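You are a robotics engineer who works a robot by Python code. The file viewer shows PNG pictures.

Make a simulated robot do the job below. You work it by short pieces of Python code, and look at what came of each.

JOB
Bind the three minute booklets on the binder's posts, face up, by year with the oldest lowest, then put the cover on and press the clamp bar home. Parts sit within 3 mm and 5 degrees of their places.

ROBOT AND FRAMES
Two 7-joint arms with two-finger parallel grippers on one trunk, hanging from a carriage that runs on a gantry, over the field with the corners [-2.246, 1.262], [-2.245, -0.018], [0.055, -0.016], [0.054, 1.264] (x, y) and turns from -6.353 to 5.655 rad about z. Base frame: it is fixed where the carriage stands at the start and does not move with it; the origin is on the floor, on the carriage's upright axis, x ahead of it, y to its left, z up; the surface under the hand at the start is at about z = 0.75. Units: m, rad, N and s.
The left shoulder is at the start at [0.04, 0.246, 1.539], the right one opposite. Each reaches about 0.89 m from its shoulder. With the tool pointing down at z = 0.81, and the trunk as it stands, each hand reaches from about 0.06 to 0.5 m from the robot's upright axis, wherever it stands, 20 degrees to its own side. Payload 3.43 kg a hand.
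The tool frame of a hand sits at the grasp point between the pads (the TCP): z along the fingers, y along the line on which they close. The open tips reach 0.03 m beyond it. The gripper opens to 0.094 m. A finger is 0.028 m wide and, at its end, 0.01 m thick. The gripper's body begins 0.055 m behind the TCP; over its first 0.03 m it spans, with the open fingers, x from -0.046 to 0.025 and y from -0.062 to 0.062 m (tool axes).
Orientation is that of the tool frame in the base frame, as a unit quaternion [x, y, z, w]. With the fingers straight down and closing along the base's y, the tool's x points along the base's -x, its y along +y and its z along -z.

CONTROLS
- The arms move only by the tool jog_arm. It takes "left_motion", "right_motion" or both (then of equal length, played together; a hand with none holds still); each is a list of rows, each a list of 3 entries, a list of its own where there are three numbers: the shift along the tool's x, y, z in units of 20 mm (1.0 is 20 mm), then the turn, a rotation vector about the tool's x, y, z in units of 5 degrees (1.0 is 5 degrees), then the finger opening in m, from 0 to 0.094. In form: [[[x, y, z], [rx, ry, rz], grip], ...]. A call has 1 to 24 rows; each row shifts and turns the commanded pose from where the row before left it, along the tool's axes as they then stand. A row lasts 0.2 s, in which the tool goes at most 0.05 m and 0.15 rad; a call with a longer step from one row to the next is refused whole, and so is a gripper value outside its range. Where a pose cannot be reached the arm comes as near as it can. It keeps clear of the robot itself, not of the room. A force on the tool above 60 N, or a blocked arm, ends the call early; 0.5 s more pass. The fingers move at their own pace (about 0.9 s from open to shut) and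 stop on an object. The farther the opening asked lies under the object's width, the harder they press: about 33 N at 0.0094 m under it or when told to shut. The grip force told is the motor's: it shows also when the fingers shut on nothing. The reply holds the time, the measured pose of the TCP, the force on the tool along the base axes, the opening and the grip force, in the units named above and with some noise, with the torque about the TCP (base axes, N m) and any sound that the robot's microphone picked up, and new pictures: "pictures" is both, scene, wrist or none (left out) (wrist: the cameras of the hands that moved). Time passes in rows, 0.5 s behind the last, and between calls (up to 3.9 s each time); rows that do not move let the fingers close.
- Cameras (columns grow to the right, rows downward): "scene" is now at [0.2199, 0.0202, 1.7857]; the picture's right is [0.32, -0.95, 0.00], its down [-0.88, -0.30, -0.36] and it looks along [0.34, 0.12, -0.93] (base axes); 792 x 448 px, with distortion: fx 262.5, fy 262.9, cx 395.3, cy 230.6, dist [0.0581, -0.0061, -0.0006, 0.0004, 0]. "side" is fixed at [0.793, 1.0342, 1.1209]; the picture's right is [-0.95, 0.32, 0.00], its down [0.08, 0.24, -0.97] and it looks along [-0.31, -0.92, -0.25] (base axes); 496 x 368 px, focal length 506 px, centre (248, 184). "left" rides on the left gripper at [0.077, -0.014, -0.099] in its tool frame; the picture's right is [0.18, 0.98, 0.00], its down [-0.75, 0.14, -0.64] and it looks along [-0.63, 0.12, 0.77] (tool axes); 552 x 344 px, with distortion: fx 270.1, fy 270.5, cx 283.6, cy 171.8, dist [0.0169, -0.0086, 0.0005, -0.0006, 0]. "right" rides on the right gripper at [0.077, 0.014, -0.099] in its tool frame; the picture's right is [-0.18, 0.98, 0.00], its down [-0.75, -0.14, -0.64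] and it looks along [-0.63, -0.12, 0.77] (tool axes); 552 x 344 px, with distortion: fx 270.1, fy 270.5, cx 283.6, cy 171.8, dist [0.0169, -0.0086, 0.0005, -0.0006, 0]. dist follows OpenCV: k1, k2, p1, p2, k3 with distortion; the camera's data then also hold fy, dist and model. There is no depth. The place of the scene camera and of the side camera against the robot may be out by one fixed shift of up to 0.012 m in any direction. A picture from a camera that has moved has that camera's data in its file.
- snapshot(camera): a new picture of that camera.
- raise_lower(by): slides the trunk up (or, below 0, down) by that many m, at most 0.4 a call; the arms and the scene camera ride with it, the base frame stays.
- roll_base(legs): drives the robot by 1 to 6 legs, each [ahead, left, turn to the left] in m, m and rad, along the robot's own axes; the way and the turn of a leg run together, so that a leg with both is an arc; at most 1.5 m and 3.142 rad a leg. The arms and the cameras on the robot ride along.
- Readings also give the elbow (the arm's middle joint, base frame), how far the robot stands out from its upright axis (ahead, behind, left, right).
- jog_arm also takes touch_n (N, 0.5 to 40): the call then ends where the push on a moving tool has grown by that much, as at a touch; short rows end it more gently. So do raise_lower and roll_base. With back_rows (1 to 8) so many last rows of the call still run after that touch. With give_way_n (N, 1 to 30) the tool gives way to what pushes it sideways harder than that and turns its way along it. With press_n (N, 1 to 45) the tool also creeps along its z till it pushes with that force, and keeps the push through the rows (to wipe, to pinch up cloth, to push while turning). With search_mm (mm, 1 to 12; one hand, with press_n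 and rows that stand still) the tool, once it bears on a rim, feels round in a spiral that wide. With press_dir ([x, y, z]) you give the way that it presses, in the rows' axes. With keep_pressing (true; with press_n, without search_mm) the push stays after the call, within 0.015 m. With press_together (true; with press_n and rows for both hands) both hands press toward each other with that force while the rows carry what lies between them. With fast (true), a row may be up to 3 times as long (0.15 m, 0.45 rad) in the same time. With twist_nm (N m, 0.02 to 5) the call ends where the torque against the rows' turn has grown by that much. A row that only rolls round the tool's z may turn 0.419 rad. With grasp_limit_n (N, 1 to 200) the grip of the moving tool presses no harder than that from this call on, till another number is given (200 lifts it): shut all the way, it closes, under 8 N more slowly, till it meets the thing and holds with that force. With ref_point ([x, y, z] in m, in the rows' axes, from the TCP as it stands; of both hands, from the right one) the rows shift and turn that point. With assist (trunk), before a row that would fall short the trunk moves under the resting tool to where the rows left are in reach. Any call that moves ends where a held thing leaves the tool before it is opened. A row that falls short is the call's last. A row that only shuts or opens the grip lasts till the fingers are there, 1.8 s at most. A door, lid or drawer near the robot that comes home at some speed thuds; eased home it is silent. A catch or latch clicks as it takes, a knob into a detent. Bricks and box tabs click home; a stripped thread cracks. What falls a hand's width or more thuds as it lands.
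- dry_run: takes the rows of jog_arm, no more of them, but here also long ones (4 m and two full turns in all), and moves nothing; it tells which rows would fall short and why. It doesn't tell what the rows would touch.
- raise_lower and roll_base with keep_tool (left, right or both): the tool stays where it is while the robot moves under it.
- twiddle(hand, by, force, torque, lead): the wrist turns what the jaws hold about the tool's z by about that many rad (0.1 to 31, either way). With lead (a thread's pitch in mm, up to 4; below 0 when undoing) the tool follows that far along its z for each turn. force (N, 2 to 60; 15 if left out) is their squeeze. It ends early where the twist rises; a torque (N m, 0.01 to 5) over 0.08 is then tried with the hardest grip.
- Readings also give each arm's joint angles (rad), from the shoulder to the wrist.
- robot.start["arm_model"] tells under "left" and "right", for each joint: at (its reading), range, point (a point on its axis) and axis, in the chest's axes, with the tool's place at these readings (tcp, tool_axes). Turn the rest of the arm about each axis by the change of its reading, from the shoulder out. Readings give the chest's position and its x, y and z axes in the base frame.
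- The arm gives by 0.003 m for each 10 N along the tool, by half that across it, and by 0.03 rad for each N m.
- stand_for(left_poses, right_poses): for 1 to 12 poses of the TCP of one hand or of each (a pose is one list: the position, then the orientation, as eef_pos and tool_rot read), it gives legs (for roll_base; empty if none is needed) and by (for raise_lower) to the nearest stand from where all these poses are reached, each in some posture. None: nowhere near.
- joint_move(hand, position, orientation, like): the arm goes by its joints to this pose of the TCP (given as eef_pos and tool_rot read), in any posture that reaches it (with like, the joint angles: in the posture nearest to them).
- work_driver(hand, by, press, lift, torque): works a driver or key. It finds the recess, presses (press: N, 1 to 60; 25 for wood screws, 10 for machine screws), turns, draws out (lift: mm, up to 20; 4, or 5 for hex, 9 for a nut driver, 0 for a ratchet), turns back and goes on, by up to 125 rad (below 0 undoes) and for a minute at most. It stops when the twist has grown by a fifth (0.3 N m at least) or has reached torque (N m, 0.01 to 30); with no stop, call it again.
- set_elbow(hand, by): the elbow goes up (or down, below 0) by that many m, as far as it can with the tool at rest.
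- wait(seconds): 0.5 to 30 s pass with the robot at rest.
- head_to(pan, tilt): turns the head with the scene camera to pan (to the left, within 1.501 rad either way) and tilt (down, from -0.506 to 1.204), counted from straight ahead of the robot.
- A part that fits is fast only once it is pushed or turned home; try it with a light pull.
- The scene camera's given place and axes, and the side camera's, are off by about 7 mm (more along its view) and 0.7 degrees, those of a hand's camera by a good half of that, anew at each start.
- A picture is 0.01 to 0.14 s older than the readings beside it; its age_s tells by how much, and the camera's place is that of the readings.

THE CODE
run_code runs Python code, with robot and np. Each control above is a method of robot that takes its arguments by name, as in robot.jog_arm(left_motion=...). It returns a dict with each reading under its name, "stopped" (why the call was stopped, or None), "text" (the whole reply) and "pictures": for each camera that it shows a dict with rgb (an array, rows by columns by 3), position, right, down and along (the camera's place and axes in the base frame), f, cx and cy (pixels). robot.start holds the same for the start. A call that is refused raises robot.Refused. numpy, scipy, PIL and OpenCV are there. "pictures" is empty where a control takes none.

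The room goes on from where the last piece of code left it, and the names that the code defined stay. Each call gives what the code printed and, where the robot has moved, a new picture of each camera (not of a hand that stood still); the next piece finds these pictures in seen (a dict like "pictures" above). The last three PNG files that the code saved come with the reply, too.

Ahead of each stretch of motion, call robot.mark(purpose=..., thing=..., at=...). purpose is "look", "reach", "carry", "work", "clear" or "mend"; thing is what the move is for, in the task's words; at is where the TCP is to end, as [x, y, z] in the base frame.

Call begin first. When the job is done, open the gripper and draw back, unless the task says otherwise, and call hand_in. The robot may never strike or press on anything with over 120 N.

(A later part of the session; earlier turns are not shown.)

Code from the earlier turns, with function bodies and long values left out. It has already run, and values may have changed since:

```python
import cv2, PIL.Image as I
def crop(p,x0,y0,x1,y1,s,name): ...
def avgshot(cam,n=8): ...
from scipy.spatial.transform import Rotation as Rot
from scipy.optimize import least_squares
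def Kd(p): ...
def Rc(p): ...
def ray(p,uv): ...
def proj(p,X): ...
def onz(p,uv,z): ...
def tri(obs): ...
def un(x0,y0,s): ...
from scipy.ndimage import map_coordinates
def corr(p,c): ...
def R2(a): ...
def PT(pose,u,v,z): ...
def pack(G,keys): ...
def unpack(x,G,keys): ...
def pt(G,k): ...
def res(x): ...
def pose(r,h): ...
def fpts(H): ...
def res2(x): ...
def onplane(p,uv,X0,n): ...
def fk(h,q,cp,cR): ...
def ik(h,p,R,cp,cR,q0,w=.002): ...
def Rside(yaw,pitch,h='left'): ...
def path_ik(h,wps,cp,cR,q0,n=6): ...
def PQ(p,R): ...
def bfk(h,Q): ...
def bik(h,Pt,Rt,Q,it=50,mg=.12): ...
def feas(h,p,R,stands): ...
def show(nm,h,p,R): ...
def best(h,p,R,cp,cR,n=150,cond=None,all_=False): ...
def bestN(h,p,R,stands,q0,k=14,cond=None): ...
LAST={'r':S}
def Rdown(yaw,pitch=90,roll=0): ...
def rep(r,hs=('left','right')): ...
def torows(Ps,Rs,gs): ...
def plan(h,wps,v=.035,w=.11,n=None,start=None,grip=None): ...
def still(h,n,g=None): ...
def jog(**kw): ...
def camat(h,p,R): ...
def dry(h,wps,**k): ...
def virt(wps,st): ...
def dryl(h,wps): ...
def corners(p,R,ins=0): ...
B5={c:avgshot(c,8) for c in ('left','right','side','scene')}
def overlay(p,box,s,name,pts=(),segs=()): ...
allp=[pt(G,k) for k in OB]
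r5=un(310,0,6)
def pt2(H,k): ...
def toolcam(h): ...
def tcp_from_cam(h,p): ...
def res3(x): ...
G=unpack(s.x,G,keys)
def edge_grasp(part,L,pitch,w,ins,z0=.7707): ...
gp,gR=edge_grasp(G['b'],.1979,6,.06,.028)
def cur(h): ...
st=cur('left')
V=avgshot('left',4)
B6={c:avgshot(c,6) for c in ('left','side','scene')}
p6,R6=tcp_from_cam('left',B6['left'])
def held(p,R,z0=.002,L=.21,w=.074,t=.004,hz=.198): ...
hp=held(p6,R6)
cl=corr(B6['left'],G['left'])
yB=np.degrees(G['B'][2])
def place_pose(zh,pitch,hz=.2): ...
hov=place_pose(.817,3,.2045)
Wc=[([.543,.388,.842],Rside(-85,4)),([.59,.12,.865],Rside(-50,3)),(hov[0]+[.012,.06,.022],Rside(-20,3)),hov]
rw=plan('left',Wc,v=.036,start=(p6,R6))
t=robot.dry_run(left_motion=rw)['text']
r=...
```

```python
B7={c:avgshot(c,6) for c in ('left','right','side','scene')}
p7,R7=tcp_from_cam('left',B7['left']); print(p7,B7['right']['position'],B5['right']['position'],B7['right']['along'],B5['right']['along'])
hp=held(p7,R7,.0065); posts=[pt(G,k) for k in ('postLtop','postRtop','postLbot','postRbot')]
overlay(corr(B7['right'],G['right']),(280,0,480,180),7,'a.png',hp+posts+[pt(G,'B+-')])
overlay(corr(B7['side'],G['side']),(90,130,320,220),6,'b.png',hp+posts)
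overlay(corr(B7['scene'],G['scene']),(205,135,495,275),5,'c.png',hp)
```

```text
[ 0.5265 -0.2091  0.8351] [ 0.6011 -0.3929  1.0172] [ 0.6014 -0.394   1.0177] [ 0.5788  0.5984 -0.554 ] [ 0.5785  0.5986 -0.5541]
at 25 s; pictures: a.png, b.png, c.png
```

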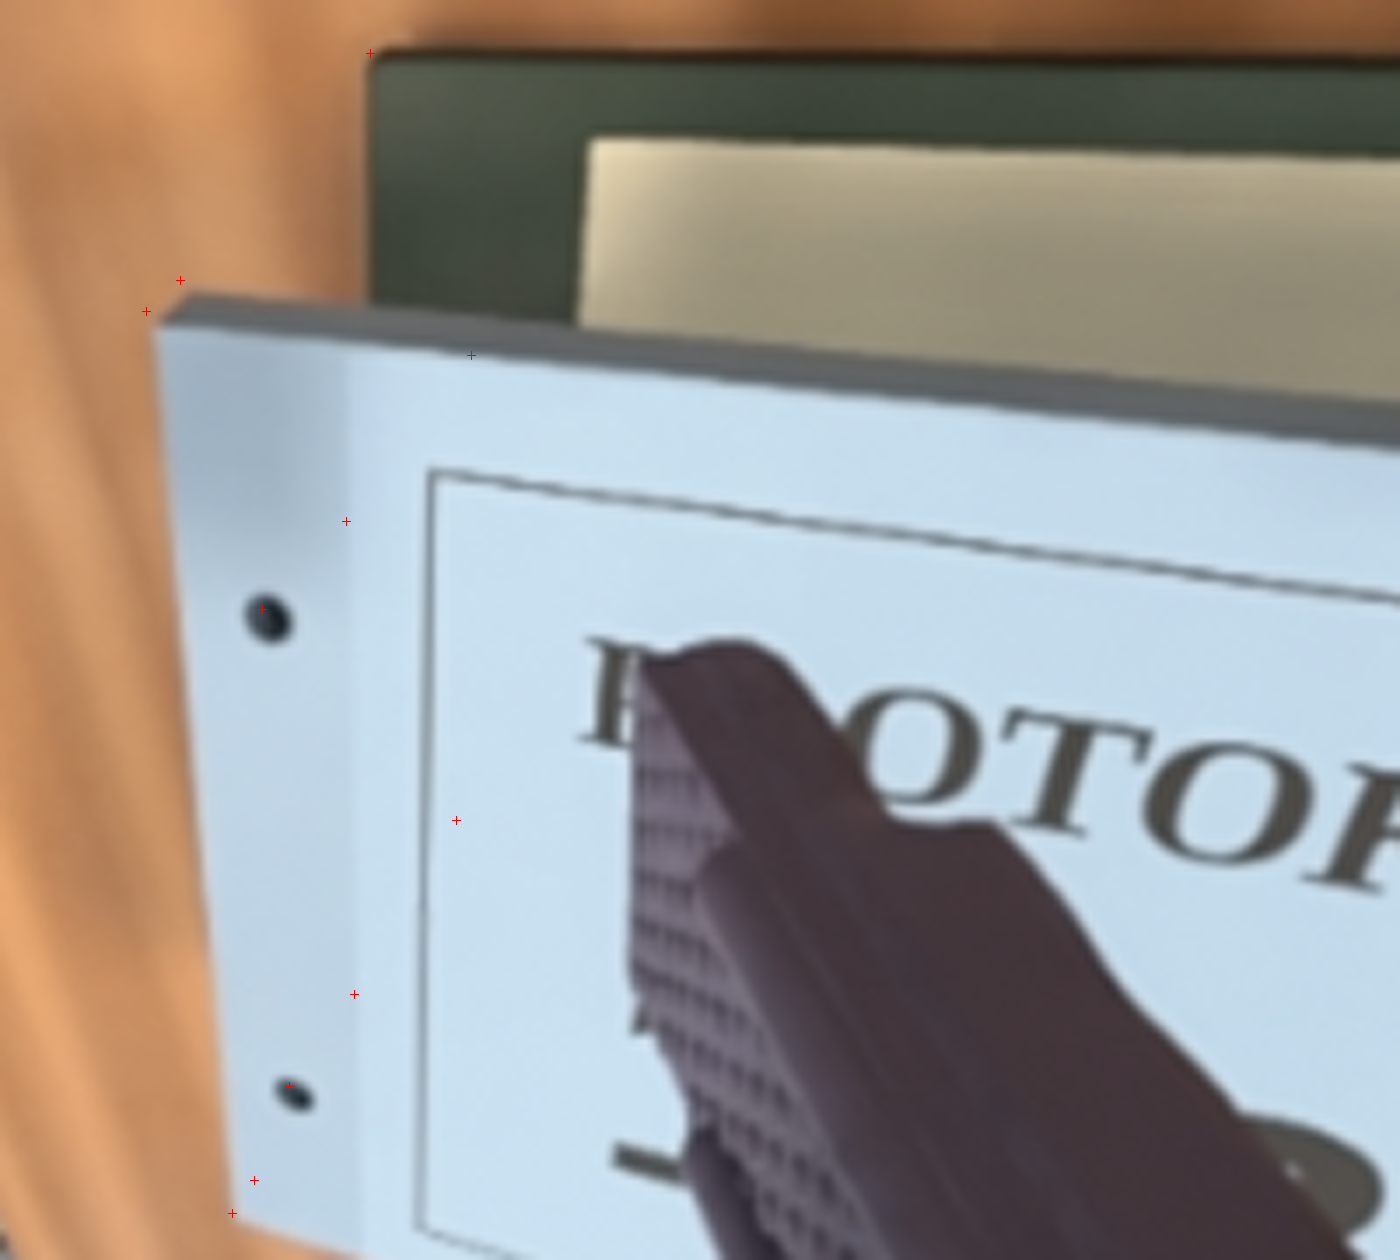

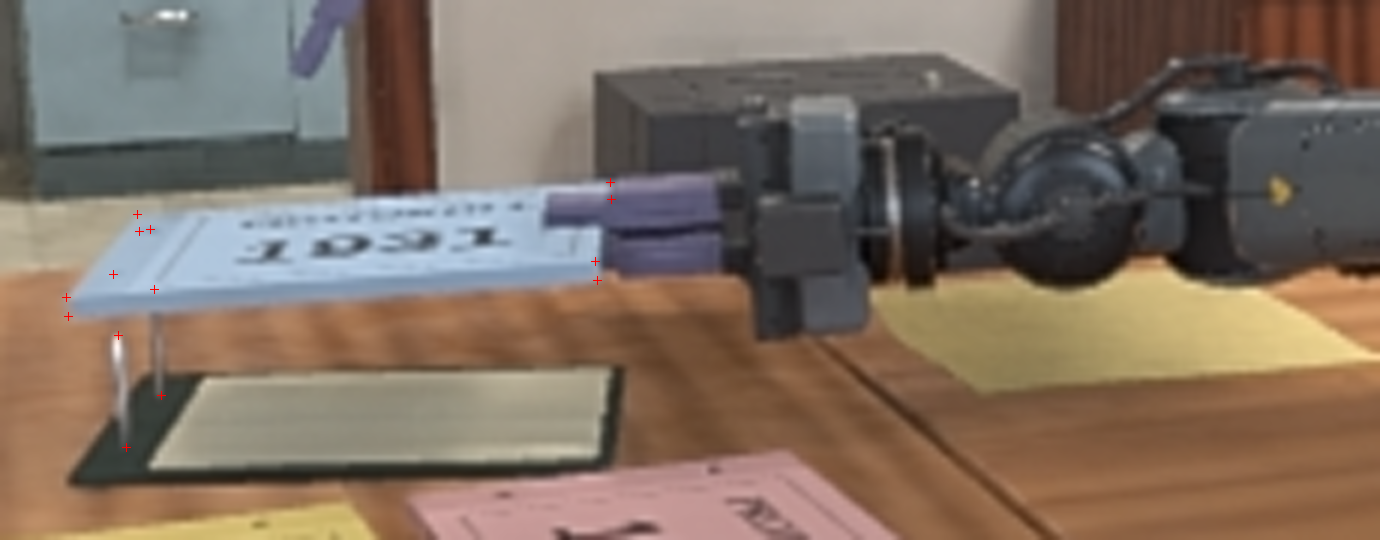

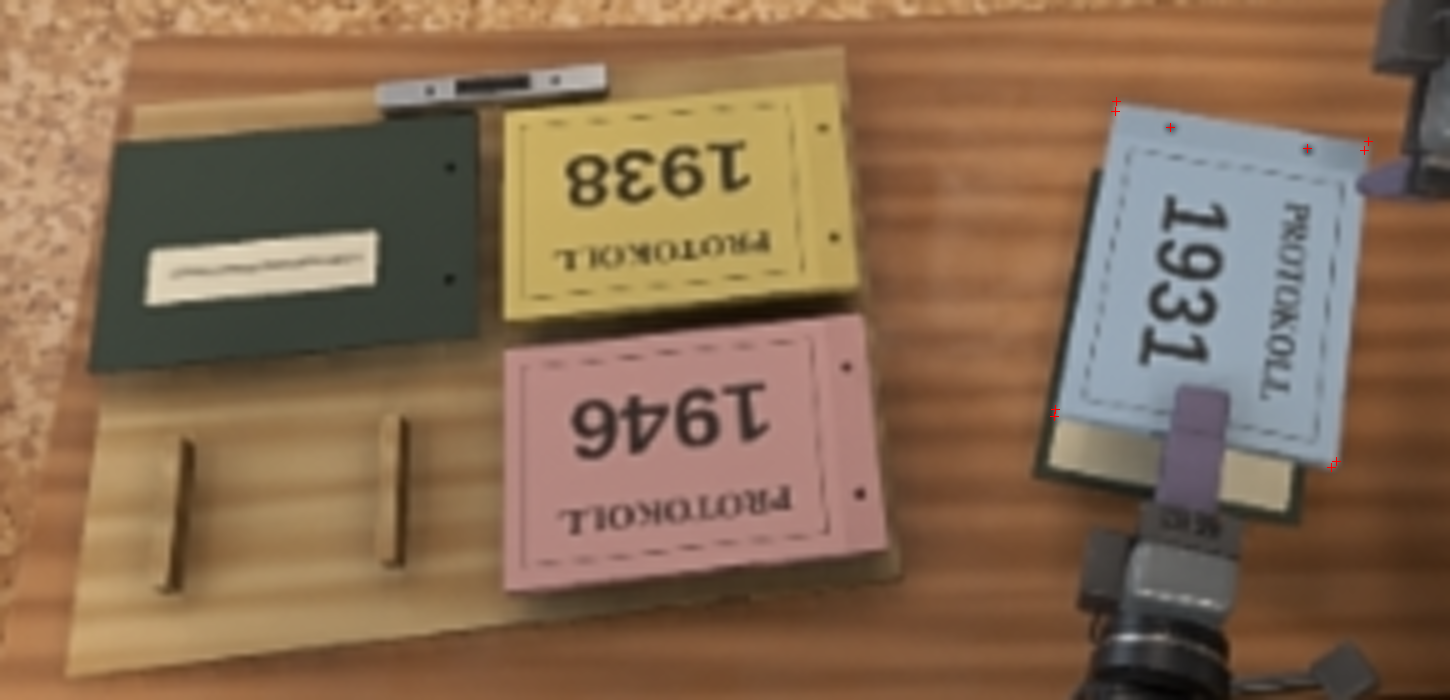

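```python
def edges(cam,a,b,n=14,rg=3.,mask=None,thr=12):
    img=cam['rgb'].astype(float); H,W=img.shape[:2]; out=[]
    a=np.array(a,float);b=np.array(b,float)
    for t in np.linspace(.04,.96,n):
        X=a+(b-a)*t
        if (X-cam['position'])@cam['along']<.03: continue
        u=proj(cam,[X,X+(b-a)*1e-3]); tg=u[1]-u[0]; tg/=np.linalg.norm(tg); nr=np.array([-tg[1],tg[0]]); u=u[0]
        if not(rg+1<u[0]<W-rg-2 and rg+1<u[1]<H-rg-2): continue
        if mask is not None and mask[int(u[1]),int(u[0])]: continue
        s=np.arange(-rg-1,rg+1.01,.25); pp=u+s[:,None,None]*nr+np.linspace(-2,2,5)[None,:,None]*tg
        pr=np.stack([map_coordinates(img[...,c],[pp[...,1],pp[...,0]],order=1,mode='nearest').mean(1) for c in range(3)],1)
        g=np.linalg.norm(pr[4:]-pr[:-4],axis=1); ss=s[2:-2]; i=np.argmax(g)
        if g[i]<thr or i<2 or i>len(g)-3: continue
        w=np.clip(g-.5*g[i],0,None)*(np.abs(ss-ss[i])<=1.5); out.append((t,u+nr*(w@ss/w.sum()),nr))
    return out
def blob(cam,uv,rad=5):
    g=cam['rgb'].astype(float).mean(2); uv=np.array(uv,float)
    for it in range(4):
        x0,y0=int(round(uv[0])),int(round(uv[1])); R_=int(rad)+2
        yy,xx=np.mgrid[y0-R_:y0+R_+1,x0-R_:x0+R_+1]; P_=g[yy,xx]; d=np.hypot(xx-uv[0],yy-uv[1])
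        bg=np.median(P_[(d>rad-.5)&(d<rad+1.5)]); dk=(bg-P_)*(d<=rad); w=np.clip(dk/dk.max()-.15,0,.45)
        uv=np.array([(w*xx).sum(),(w*yy).sum()])/w.sum()
    return uv
def polymask(cam,polys3=(),polys2=(),dil=5):
    m=np.zeros(cam['rgb'].shape[:2],np.uint8)
    for P_ in polys3: cv2.fillConvexPoly(m,cv2.convexHull(np.clip(proj(cam,np.array(P_)),-3000,3000).astype(np.int32)),1)
    for P_ in polys2: cv2.fillPoly(m,[np.array(P_,np.int32)],1)
    return cv2.dilate(m,np.ones((2*dil+1,2*dil+1),np.uint8))>0
FING=[[(370,92),(392,90),(425,116),(475,185),(530,225),(552,344),(0,344),(80,240),(145,160),(190,124),(210,160),(195,235),(392,208),(370,140)]]
G['Bi']=np.array([-.015,-.196,.069]); G['Bd']=np.array([.015,.201,.078])
def Bsegs(H,Bp=None):
    Bp=H['B'] if Bp is None else Bp
    z=H['zB'][0]; f=lambda u,v,dz=0:PT(Bp,u,v,z+dz); a,b,w=H['Bd']; c,d_,e=H['Bi']
    return dict(sp=(f(a,-w),f(a,w)),L=(f(a,w),f(-b,w)),R=(f(a,-w,-.004),f(-b,-w,-.004)),isp=(f(c,-e),f(c,e)),iL=(f(c,e),f(d_,e)),iR=(f(c,-e),f(d_,-e)),iF=(f(d_,-e),f(d_,e)))
def eres(cam,seg,ms):
    if not ms: return []
    t=np.array([m[0] for m in ms]); u=proj(cam,seg[0]+(seg[1]-seg[0])*t[:,None])
    return list(((u-np.array([m[1] for m in ms]))*np.array([m[2] for m in ms])).sum(1))
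c0=corr(B5['right'],G['right']+G['n5right'])
for uv in (r5(330,115),r5(277,838),r5(1355,1068)): print(R2(G['B'][2]).T@(onz(c0,uv,G['zB'][0])-[*G['B'][:2],0]))
x=np.r_[np.zeros(6),G['Bi'],G['Bd'][[0,2]]]; mk=polymask(c0,polys2=FING)
def HB(x): H=dict(G); H['Bi']=x[6:9]; H['Bd']=np.array([x[9],.201,x[10]]); return H
for it,rg_ in enumerate((5,3,2)):
    cc=corr(c0,x[:6]); MS={k:edges(cc,*sg_,n=20,rg=rg_,mask=mk) for k,sg_ in Bsegs(HB(x)).items()}
    def f(x):
        cc=corr(c0,x[:6]); sg_=Bsegs(HB(x)); r=[]
        for k in MS: r+=eres(cc,sg_[k],MS[k])
        r=list(np.array(r)/.5)
        for k,uv in {'postRbot':(229,311),'postLbot':(213,711),'postRtop':(122,454),'postLtop':(127,855)}.items(): r+=list((proj(cc,pt(G,k))[0]-r5(*uv))/.3)
        return np.r_[r,x[:3]/.001,x[3:6]/.003]
    s=least_squares(f,x,loss='soft_l1',x_scale=.001); x=s.x
print(x,np.sqrt(np.mean(s.fun[:-14]**2))*.5,s.fun[-14:-6]*.3)
G=HB(x); CR5=corr(c0,x[:6])
overlay(CR5,(315,0,385,150),10,'a.png',posts,list(Bsegs(G).values()))
```

```text
[-0.0144 -0.07    0.7549]
[-0.0147  0.0708  0.7549]
[-0.1958  0.0707  0.7549]
[ 0.     -0.0002 -0.0003 -0.0004 -0.0004  0.0007 -0.0146 -0.1956  0.0702  0.0157  0.079 ] 0.2944385922135835 [-0.1014 -0.0566  0.2336 -0.7246 -0.0536 -0.0968  0.0347  0.2211]
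at 25 s; pictures: a.png
```

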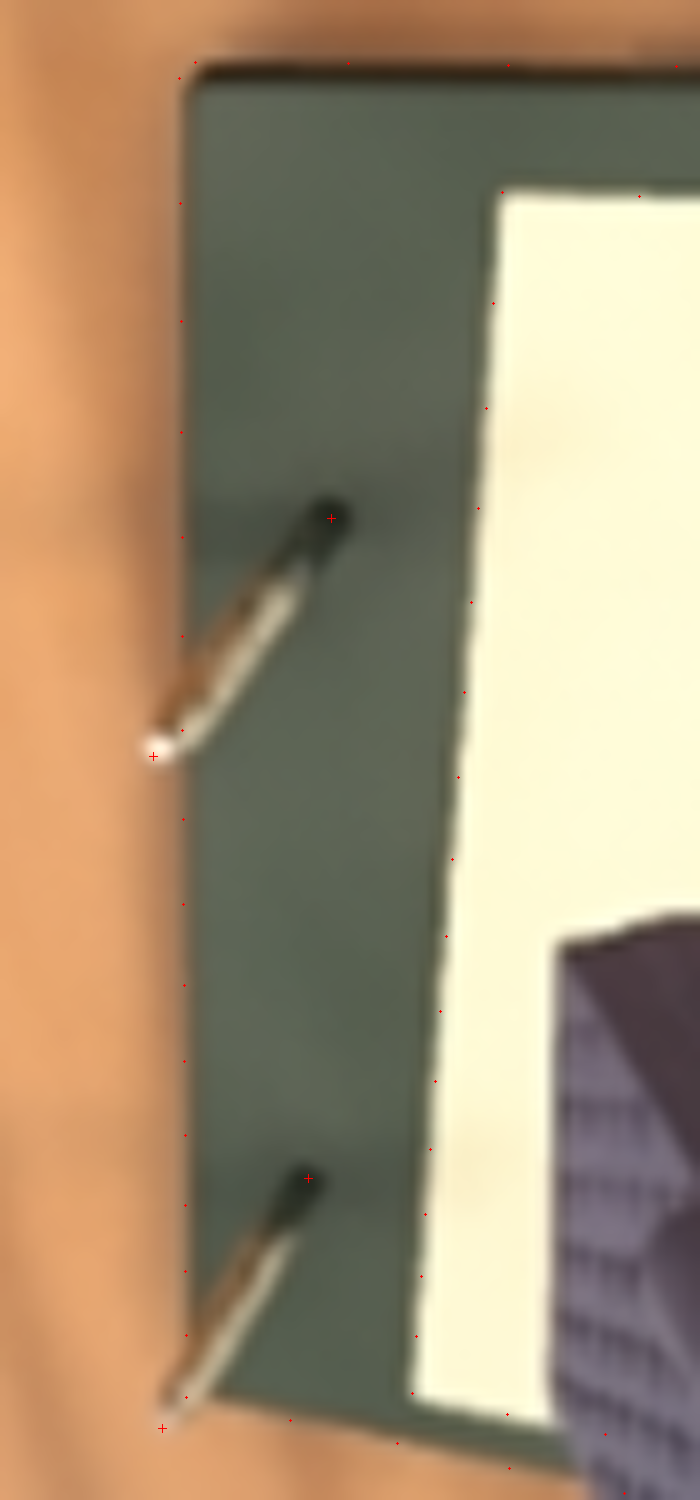

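```python
def flow(a,b,pts,win=21):
    ga=cv2.cvtColor(a['rgb'],cv2.COLOR_RGB2GRAY).astype(np.float32); gb=cv2.cvtColor(b['rgb'],cv2.COLOR_RGB2GRAY).astype(np.float32); out=[]
    for (x,y) in pts:
        h=win//2; y0=max(y-h,0); x0=max(x-h,0); T=ga[y0:y+h+1,x0:x+h+1]; M=np.array([[1,0,x0],[0,1,y0]],np.float32)
        try: cc,M=cv2.findTransformECC(T,gb,M,cv2.MOTION_TRANSLATION,(3,50,1e-5),None,1); out.append([M[0,2]-x0,M[1,2]-y0,cc])
        except Exception as e: out.append([np.nan]*3)
    return np.array(out)
print(flow(B5['right'],B7['right'],[(150,100),(250,150),(60,40),(335,10),(365,20)]))
print(flow(B5['scene'],B7['scene'],[(340,180),(340,218),(260,188),(450,295)]))
def fitcam(c0,keysB,sig=(.002,.003),mask=None):
    x=np.zeros(6)
    for rg_ in (2,1.5):
        cc=corr(c0,x); sg_=Bsegs(G); MS={k:edges(cc,*sg_[k],n=20,rg=rg_,mask=mask) for k in keysB}
        f=lambda x:np.r_[np.array(sum([eres(corr(c0,x),sg_[k],MS[k]) for k in MS],[]))/.5,x[:3]/sig[0],x[3:]/sig[1]]
        s=least_squares(f,x,loss='soft_l1',x_scale=.001); x=s.x
    print('fitcam',x,np.sqrt(np.mean(s.fun[:-6]**2))*.5); return corr(c0,x)
CS5=fitcam(corr(B5['scene'],G['scene']+G['n5scene']),['isp','iL','iR','iF'])
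CD5=fitcam(corr(B5['side'],G['side']),['isp','iL','iR','iF'])
def withimg(c,p): q=dict(c); q['rgb']=p['rgb']; return q
# part pose: x = [hole-centre top xyz, yaw, pitch(spine down), roll(left up)]
def Rp(x): return R2(x[3])@Rot.from_euler('y',x[4]).as_matrix()@Rot.from_euler('x',x[5]).as_matrix()
BK=(.012,.198,.074,.008); CV=(.015,.201,.078,.003)
def psegs(x,cam,D=BK):
    R=Rp(x); f=lambda u,v,z=0:x[:3]+R@[u,v,z]; a,b,w,t=D; o=R.T@(cam['position']-x[:3])
    zs=-t*(o[0]>a); zf=-t*(o[0]<-b); zl=-t*(o[1]>w); zr=-t*(o[1]<-w)
    return dict(sp=(f(a,-w,zs),f(a,w,zs)),L=(f(a,w,zl),f(-b,w,zl)),R=(f(a,-w,zr),f(-b,-w,zr)),Rt=(f(a,-w),f(-b,-w)),F1=(f(-b,w,zf),f(-b,.03,zf)),F2=(f(-b,-w,zf),f(-b,-.03,zf)))
def pholes(x): return [x[:3]+Rp(x)@[0,v,0] for v in (.04,-.04)]
def from_tool(p,R,hz,t=.004,dx=0):
    Rb=np.array([R[:,2],-R[:,0],-R[:,1]]).T; e=Rot.from_matrix(Rb).as_euler('ZYX'); return np.r_[p+R@[dx,-t,hz],e]
def fitpart(x0,views,D=BK,sig=(.004,.004,.0012,.02,.01,.008),rgs=(3,2,1.5)):
    x=np.array(x0)
    for rg_ in rgs:
        MS=[]
        for cam,ks,hr,mask,sg_ in views:
            S_=psegs(x,cam,D); MS.append(({k:edges(cam,*S_[k],n=12,rg=rg_,mask=mask) for k in ks},[blob(cam,u,hr) for u in proj(cam,pholes(x))] if hr else None))
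        def f(x,pr=False):
            r=[]
            for (cam,ks,hr,mask,sg_),(E,Hh) in zip(views,MS):
                S_=psegs(x,cam,D)
                for k in ks:
                    e=np.array(eres(cam,S_[k],E[k])); r+=list(e/sg_)
                    if pr and len(e): print('   ',k,len(e),'%.2f %.2f'%(np.median(e),e.std()),end='')
                if hr:
                    e=(proj(cam,pholes(x))-Hh).ravel(); r+=list(e/.2)
                    if pr: print('   holes',np.round(e,2),end='')
                if pr: print()
            return np.r_[r,(x-x0)/sig]
        s=least_squares(f,x,loss='soft_l1',x_scale=.001); x=s.x
    f(x,True); d=R2(G['B'][2]).T@(x[:3]-[*G['B'][:2],0])
    print('rel binder u,v mm %.2f %.2f  ztop %.4f  yaw %.2f pitch %.2f roll %.2f'%(d[0]*1e3,d[1]*1e3,x[2],np.degrees(x[3]-G['B'][2]),np.degrees(x[4]),np.degrees(x[5])),'sd',np.sqrt(np.diag(np.linalg.inv(s.jac.T@s.jac)))[:4]*1e3)
    return x
x0=from_tool(p7,R7,.2045); print(x0)
vr=(withimg(CR5,B7['right']),['sp','Rt','L'],5,mk,.7); vs=(withimg(CS5,B7['scene']),['sp','L','R','F1','F2'],2.2,None,.7); vd=(withimg(CD5,B7['side']),['sp','L','R'],0,None,.8)
xa=fitpart(x0,[vr]); xb=fitpart(x0,[vs,vd]); xc=fitpart(x0,[vr,vs,vd])
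```

```text
[[-0.2207  0.1739  0.9937]
 [-0.2237  0.2051  0.9797]
 [-0.2552  0.1063  0.99  ]
 [-0.7876  0.6054  0.9764]
 [-0.7336  0.3324  0.9921]]
[[-0.0468 -0.126   0.9932]
 [-0.0142 -0.1413  0.9976]
 [-1.0393 -0.0446  0.9988]
 [ 7.95   -1.4003  0.7455]]
fitcam [ 0.0003 -0.      0.0024  0.0001 -0.0002  0.    ] 0.09943447761937578
fitcam [-0.0002 -0.0006  0.0019 -0.0003  0.0003 -0.0004] 0.14348609944471136
[ 0.7242 -0.261   0.8284 -0.2566  0.0519 -0.0121]
    sp 12 -0.22 0.07    Rt 8 -0.05 0.04    L 4 0.02 0.02   holes [-0.11 -0.06 -0.1   0.07]
rel binder u,v mm 0.18 -2.59  ztop 0.8293  yaw -0.09 pitch 2.89 roll -0.56 sd [0.6264 0.5999 0.9318 3.5245]
    sp 12 0.03 0.10    L 12 0.01 0.13    R 11 0.05 0.07    F1 12 0.39 0.11    F2 12 -0.26 0.37   holes [ 0.11 -0.25  0.05 -0.15]
    sp 12 0.13 0.07    L 12 -0.08 0.42    R 12 0.13 0.38
rel binder u,v mm 2.17 -2.59  ztop 0.8260  yaw -0.26 pitch 4.04 roll -0.85 sd [0.4531 0.4014 0.5642 3.948 ]
    sp 12 -0.27 0.14    Rt 9 0.09 0.15    L 5 0.02 0.14   holes [-0.08 -0.31 -0.36 -0.15]
    sp 12 0.10 0.10    L 12 0.05 0.09    R 11 0.06 0.17    F1 12 0.77 0.09    F2 12 -0.54 0.29   holes [-0.16 -0.34 -0.18 -0.24]
    sp 12 0.28 0.06    L 9 -0.68 0.25    R 12 -0.01 0.30
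rel binder u,v mm 0.93 -1.67  ztop 0.8279  yaw 0.27 pitch 3.69 roll -0.22 sd [0.2793 0.2307 0.3689 2.3791]
at 25 s; pictures: none, as the robot has not moved
```

```python
def nudge(h,x,du,dv,dz,dyaw=0,dpitch=0,droll=0,n=2,grip=None):
    p,R=cur(h); Rb=R2(G['B'][2]); D=Rb@Rot.from_euler('ZYX',np.radians([dyaw,dpitch,droll])).as_matrix()@Rb.T
    p2=x[:3]+Rb@np.array([du,dv,dz])*1e-3+D@(p-x[:3]); print('from',p,'to',p2)
    return plan(h,[(p2,D@R)],n=n,start=(p,R),grip=grip)
r=jog(left_motion=nudge('left',xc,-.6,2.2,-7,0,0,.5),touch_n=5)
def regright(p,part=None,D=BK):
    c0=withimg(CR5,p); polys=[]
    if part is not None: polys=[[part[:3]+Rp(part)@[u,v,z] for u in (D[0],-D[1]) for v in (-D[2],D[2]) for z in (0,-D[3])]]
    m=polymask(c0,polys,FING); sg_=Bsegs(G)
    for k in ('sp','R','isp','iR'):
        a=eres(CR5,sg_[k],edges(CR5,*sg_[k],n=40,rg=2,mask=m)); b=eres(CR5,sg_[k],edges(c0,*sg_[k],n=40,rg=2,mask=m))
        if len(a) and len(b): print(k,len(b),'%.2f'%(np.median(b)-np.median(a)),end=' | ')
    print('far',np.round(np.nanmedian(flow(B5['right'],p,[(150,100),(250,150),(60,40)]),0),2))
def measure(hz,D=BK,dx=0):
    V={c:avgshot(c,4) for c in ('left','right','side','scene')}
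    p,R=tcp_from_cam('left',V['left']); p_,R_=pose(LAST['r'],'left'); p=(p+p_)/2; R=Rot.from_matrix([R,R_]).mean().as_matrix()
    x0=from_tool(p,R,hz,D[3]/2,dx); print('kin',R2(G['B'][2]).T@(x0[:3]-[*G['B'][:2],0]),np.degrees(x0[3:]-[G['B'][2],0,0]))
    regright(V['right'],x0,D); print('scene',np.round(np.nanmedian(flow(B5['scene'],V['scene'],[(300,130),(420,135),(250,110)]),0),2))
    vr=(withimg(CR5,V['right']),['sp','Rt','L'],5,mk,.7); vs=(withimg(CS5,V['scene']),['sp','L','R','F1','F2'],2.2,None,.7); vd=(withimg(CD5,V['side']),['sp','L','R'],0,None,.8)
    fitpart(x0,[vr],D); fitpart(x0,[vs,vd],D); x=fitpart(x0,[vr,vs,vd],D)
    overlay(vr[0],(290,20,400,170),7,'a.png',pholes(x)+[PT(G['B'],0,v,x[2]) for v in (.04,-.04)])
    overlay(vd[0],(90,140,260,220),8,'b.png')
    return x,V
xc,V=measure(.2045)
```

```text
from [ 0.5265 -0.2091  0.8351] to [ 0.5264 -0.2069  0.8281]
t 25.5 stopped: None | base [0.0515, -0.0063, -0.384] chest [0.0505, -0.0024, 1.2399]
  left [ 0.5273 -0.2074  0.8274] yaw -14.84 pitch 2.73 xz 0.36 F [-0.3, 0.9, -2.4] T [0.06, 0.2, -0.03] w 0.0087 32.9 q [0.063, -0.155, -0.876, 1.292, 1.014, 0.059, 1.653]
   left joints allow a turn about the tool's z of [4.887, 0.0]
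kin [ 0.0013 -0.0009  0.8216] [-0.1358  2.6648 -0.3686]
sp 5 -0.64 | R 29 -0.36 | isp 4 -0.60 | iR 29 -0.43 | far [-0.26  0.11  0.99]
scene [ 0.02 -0.02  1.  ]
    sp 12 -0.11 0.06    Rt 9 -0.05 0.11    L 4 -0.00 0.04   holes [-0.02 -0.02 -0.07  0.03]
rel binder u,v mm 0.28 0.03  ztop 0.8221  yaw 0.02 pitch 2.58 roll -0.23 sd [0.5635 0.5504 0.8657 3.2143]
    sp 12 0.08 0.07    L 12 0.12 0.13    R 12 0.05 0.13    F1 12 0.41 0.06    F2 12 -0.19 0.40   holes [ 0.17 -0.15  0.08 -0.48]
    sp 12 0.07 0.07    L 12 -0.14 0.46    R 11 0.19 0.44
rel binder u,v mm 1.94 -0.28  ztop 0.8189  yaw -0.22 pitch 3.82 roll -0.45 sd [0.4739 0.4315 0.6022 4.2202]
    sp 12 -0.18 0.07    Rt 9 0.07 0.12    L 4 -0.15 0.07   holes [ 0.02 -0.28 -0.21 -0.15]
    sp 12 0.23 0.07    L 12 0.16 0.08    R 12 0.08 0.10    F1 12 0.88 0.06    F2 12 -0.49 0.44   holes [-0.11 -0.3  -0.14 -0.67]
    sp 12 0.34 0.09    L 12 -0.70 0.21    R 11 0.07 0.28
rel binder u,v mm 0.83 0.71  ztop 0.8210  yaw 0.26 pitch 3.19 roll -0.03 sd [0.2617 0.2229 0.3691 2.2452]
at 26 s; pictures: scene, left, side, a.png, b.png
```

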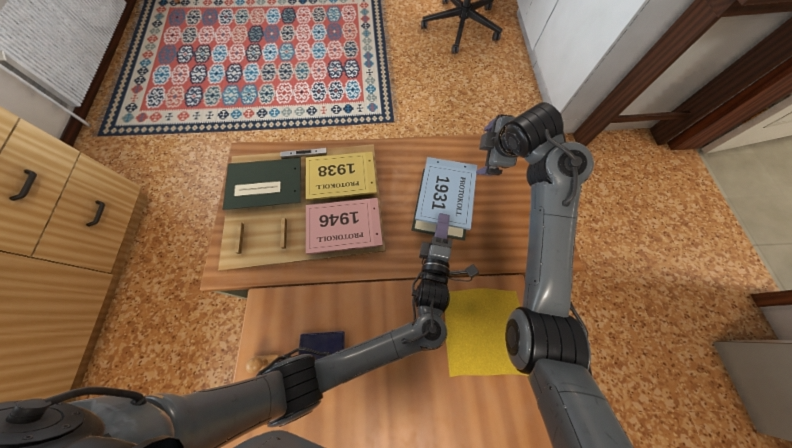

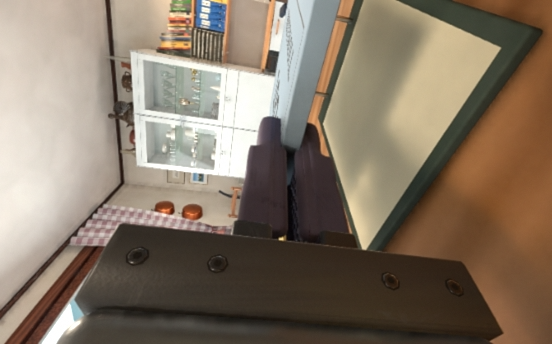

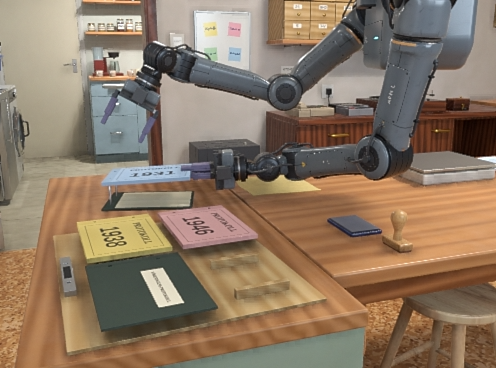

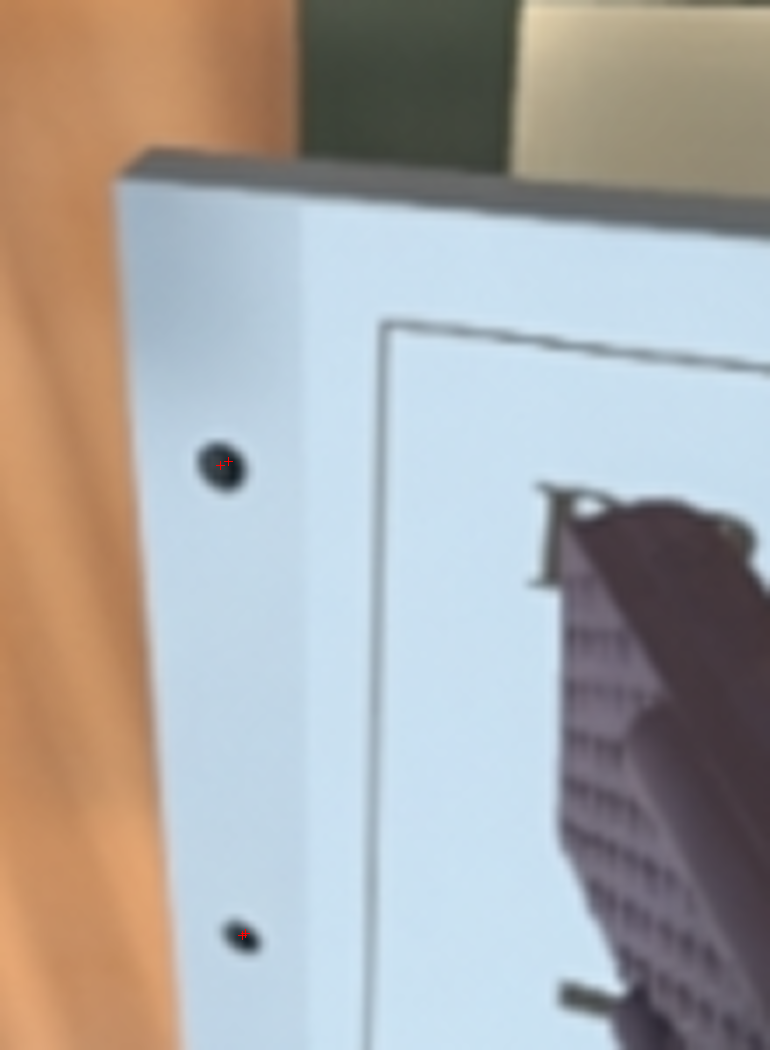

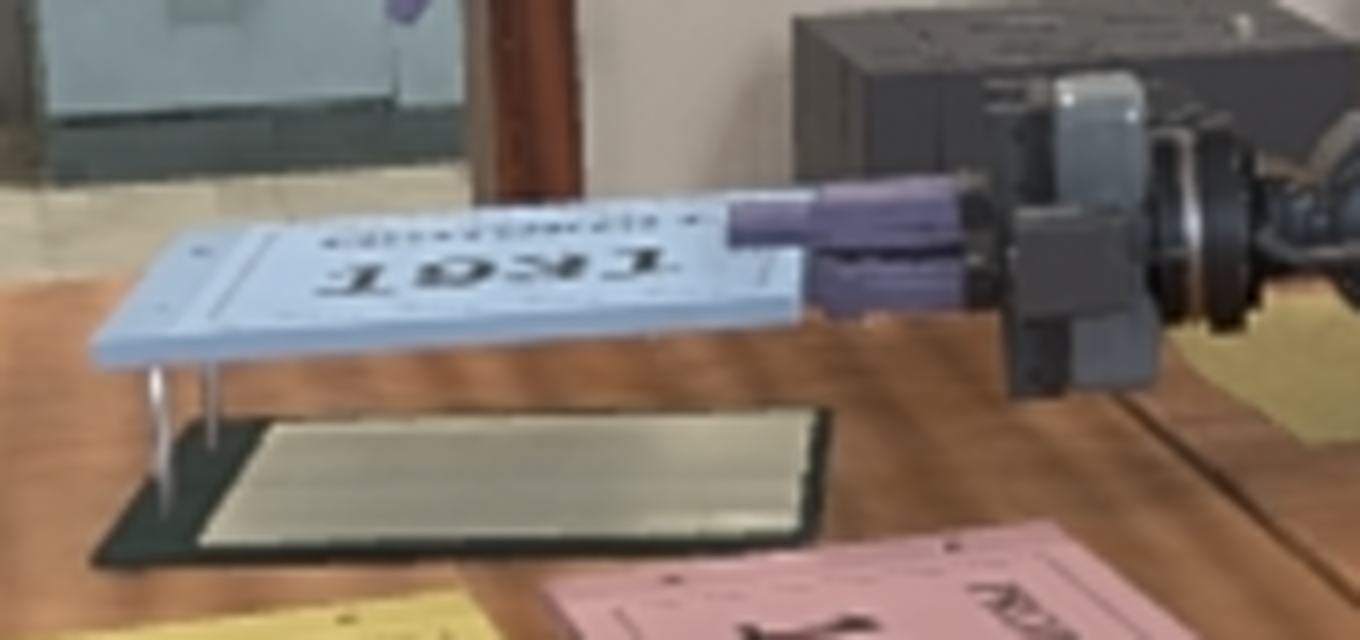

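```python
r=jog(left_motion=nudge('left',xc,0,0,-28,0,1.5,0,n=4)+still('left',2),touch_n=3)
V={c:avgshot(c,4) for c in ('right','side')}
x0=from_tool(*cur('left'),.2045); print(x0); regright(V['right'],x0)
overlay(withimg(CR5,V['right']),(290,0,400,170),7,'a.png',posts[:2])
overlay(V['side'],(90,140,320,220),6,'b.png')
```

```text
from [ 0.528  -0.208   0.8269] to [ 0.5282 -0.2081  0.8042]
t 27.3 stopped: None | base [0.0515, -0.0063, -0.384] chest [0.0504, -0.0023, 1.2405]
  left [ 0.528  -0.2065  0.8046] yaw -14.54 pitch 4.10 xz 0.00 F [-0.5, -0.2, -1.1] T [0.05, 0.23, 0.01] w 0.0087 33.0 q [0.098, -0.147, -0.916, 1.203, 1.047, 0.033, 1.733]
   left_mean force [-0.12, 0.25, -1.94]
   right_mean force [0.03, -0.34, -0.05]
   left joints allow a turn about the tool's z of [5.061, 0.0]
[ 0.726  -0.258   0.7938 -0.2574  0.0731 -0.0018]
sp 2 -0.83 | R 29 -0.60 | iR 29 -0.66 | far [-0.26  0.09  0.99]
at 27 s; pictures: scene, left, side, a.png, b.png
```

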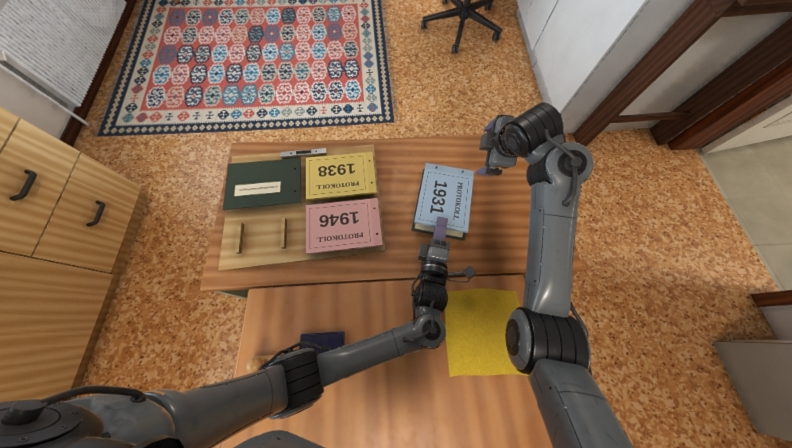

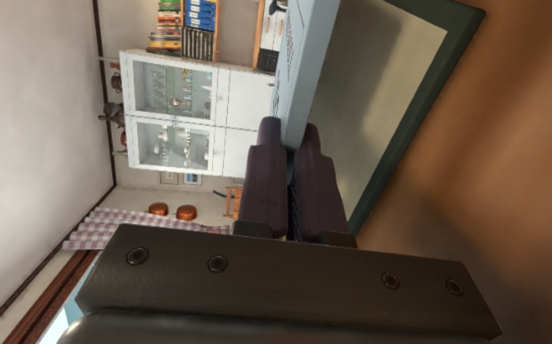

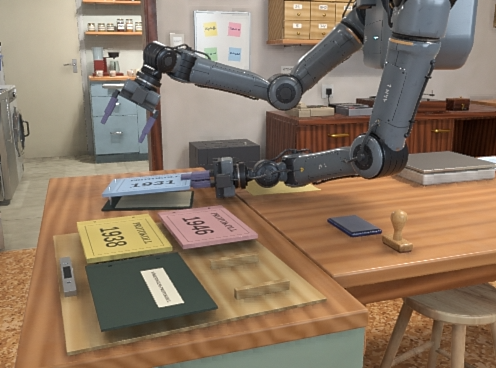

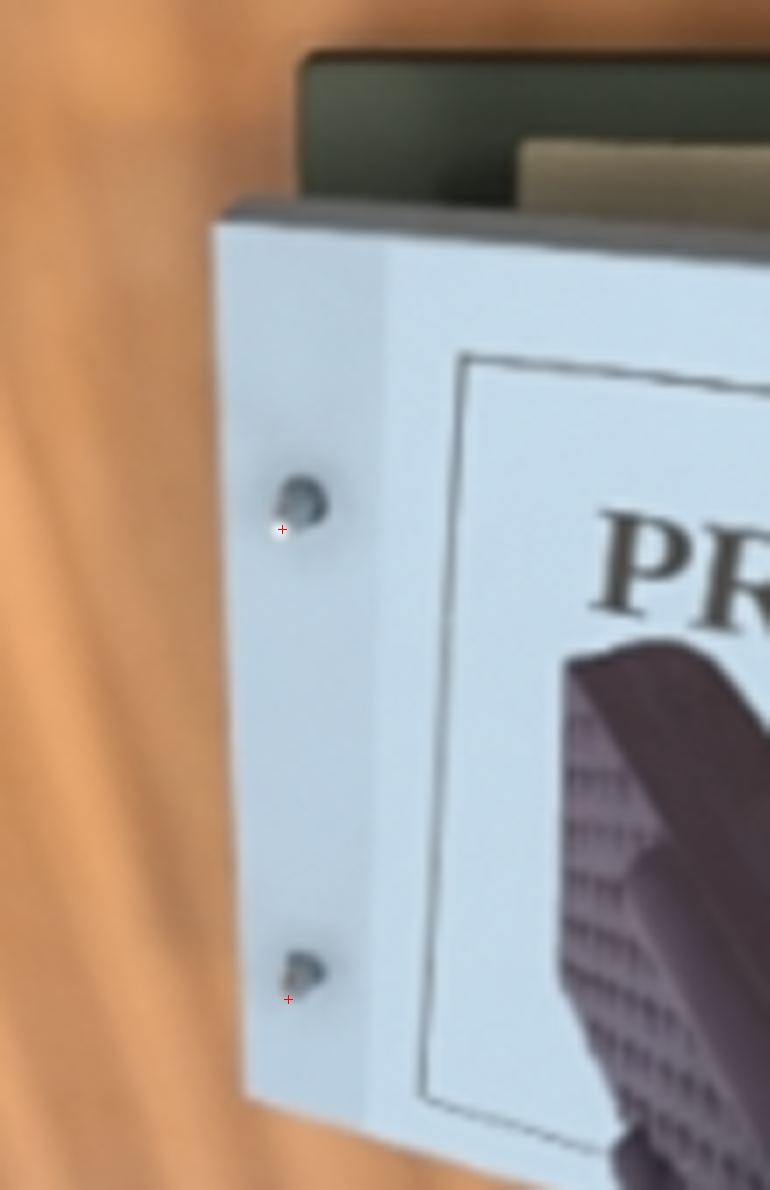

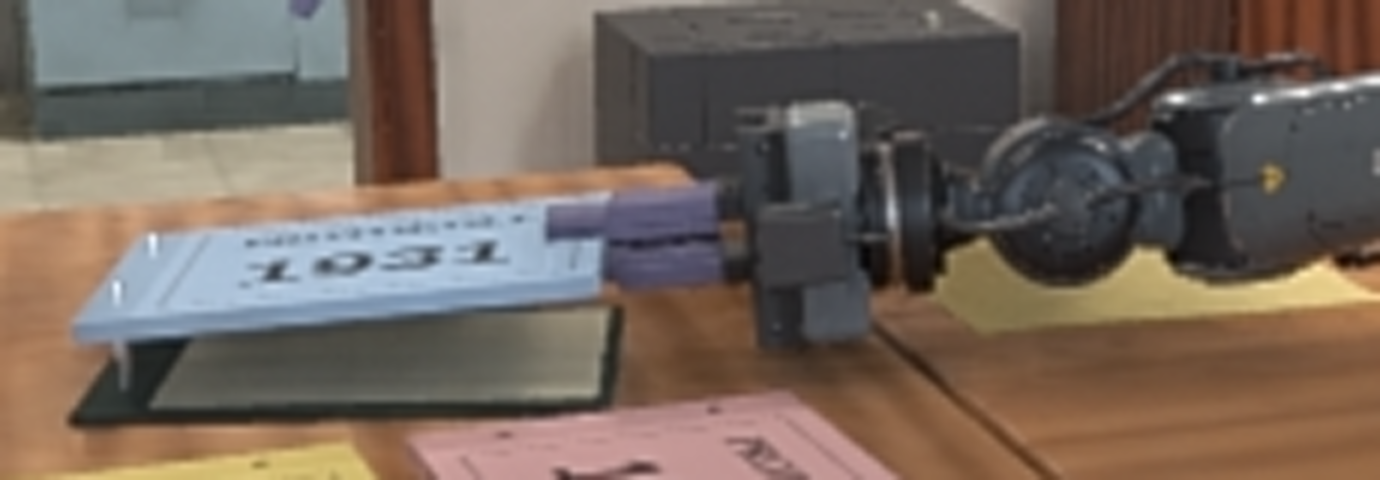

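```python
p,R=cur('left'); dB=R2(G['B'][2])[:,0]
robot.mark(purpose='clear',thing='minute booklet 1931',at=list(p-dB*.04))
r=jog(left_motion=still('left',1,.068))
V={c:avgshot(c,4) for c in ('right','side')}
overlay(withimg(CR5,V['right']),(290,0,400,170),7,'a.png',posts[:2])
overlay(V['side'],(90,140,320,220),6,'b.png')
```

```text
t 28.3 stopped: None | base [0.0515, -0.0063, -0.384] chest [0.0504, -0.0023, 1.2405]
  left [ 0.5277 -0.2052  0.8053] yaw -14.60 pitch 4.18 xz -0.16 F [0.3, -0.8, -0.7] T [-0.03, 0.0, 0.0] w 0.0684 0.7 q [0.096, -0.145, -0.915, 1.206, 1.045, 0.031, 1.73]
   left_mean force [-0.31, 0.26, -1.42]
   right_mean force [-0.22, 0.03, 0.07]
   left joints allow a turn about the tool's z of [5.061, 0.0]
at 28 s; pictures: scene, left, side, a.png, b.png
```

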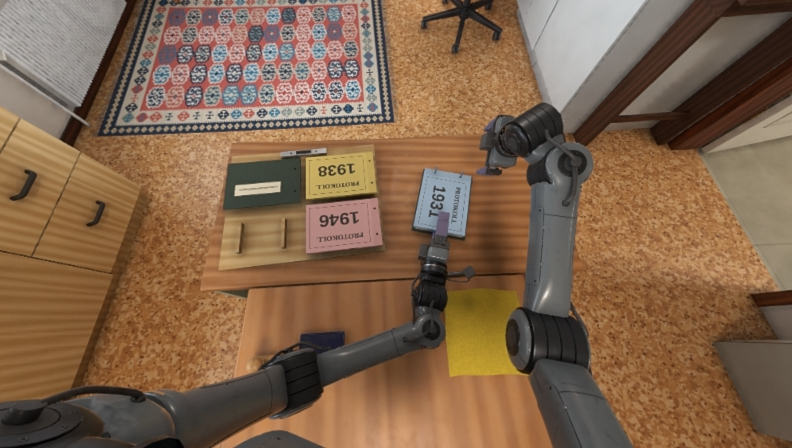

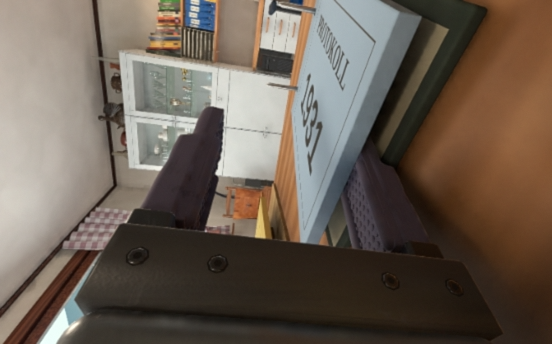

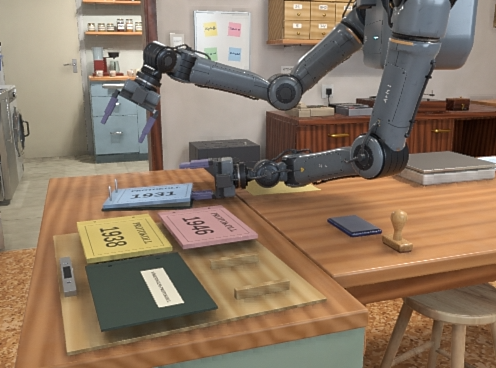

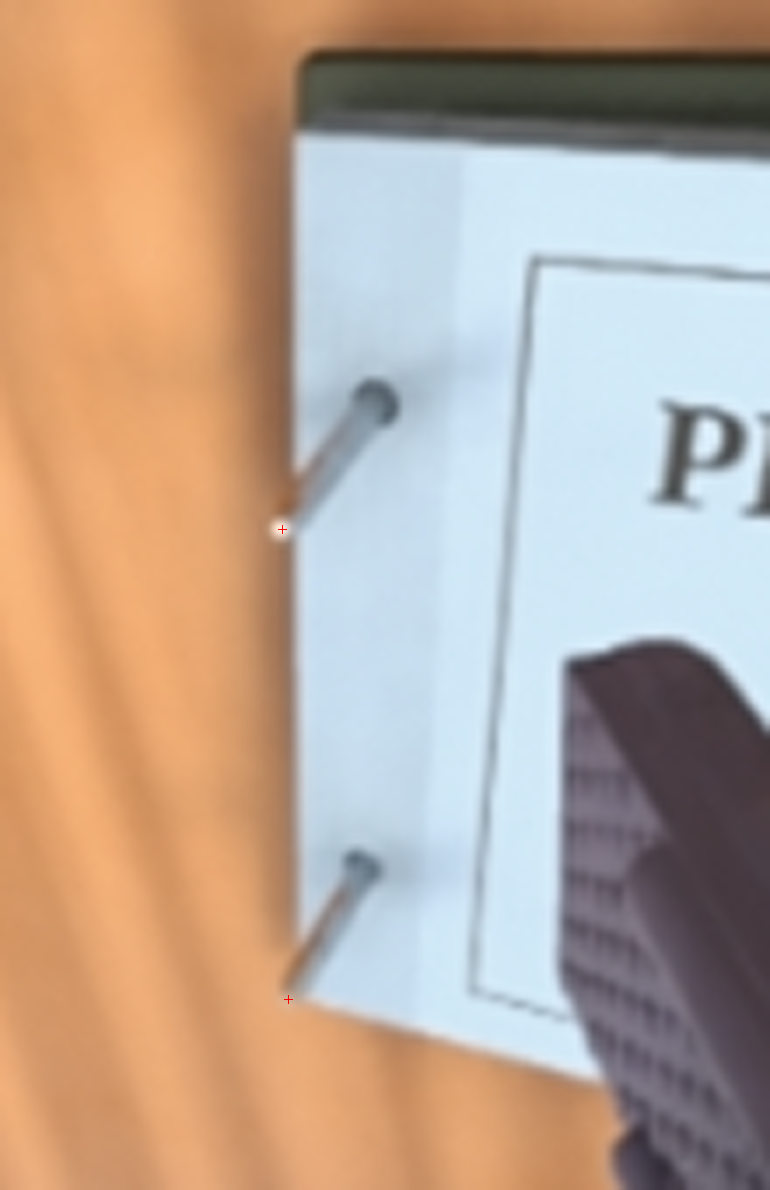

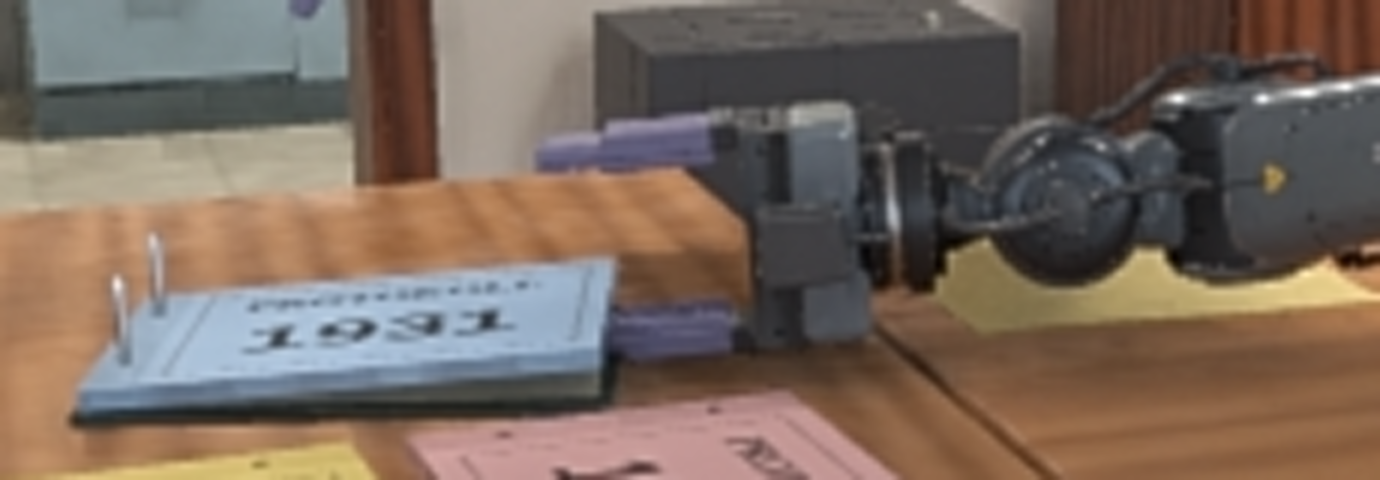

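```python
p,R=cur('left')
rw=plan('left',[(p-dB*.036,R)],n=2,start=(p,R)); t=robot.dry_run(left_motion=rw)['text']; print(t)
if 'every' in t: r=jog(left_motion=rw)
B8={c:avgshot(c,6) for c in ('left','right','side','scene')}
overlay(withimg(CR5,B8['right']),(290,0,552,200),5,'a.png',posts[:2])
overlay(withimg(CD5,B8['side']),(50,160,340,368),5,'b.png',allp)
cs=corr(B8['scene'],G['scene']); cs=withimg(corr(B5['scene'],G['scene']+G['n5scene']),B8['scene'])
overlay(cs,(210,195,320,275),11,'c.png',[PT(G['b'],u,v,.772) for u in (-.033,-.153) for v in (-.045,.045)])
```

```text
every row is in reach
t 29.1 stopped: None | base [0.0515, -0.0063, -0.384] chest [0.0506, -0.0024, 1.2405]
  left [ 0.493  -0.1984  0.805 ] yaw -14.60 pitch 4.18 xz -0.16 F [0.1, 0.6, 0.3] T [0.0, 0.02, -0.05] w 0.0683 0.0 q [0.021, -0.134, -0.953, 1.279, 1.087, 0.059, 1.693]
   left joints allow a turn about the tool's z of [4.887, -0.175]
at 29 s; pictures: scene, left, side, a.png, b.png, c.png
```

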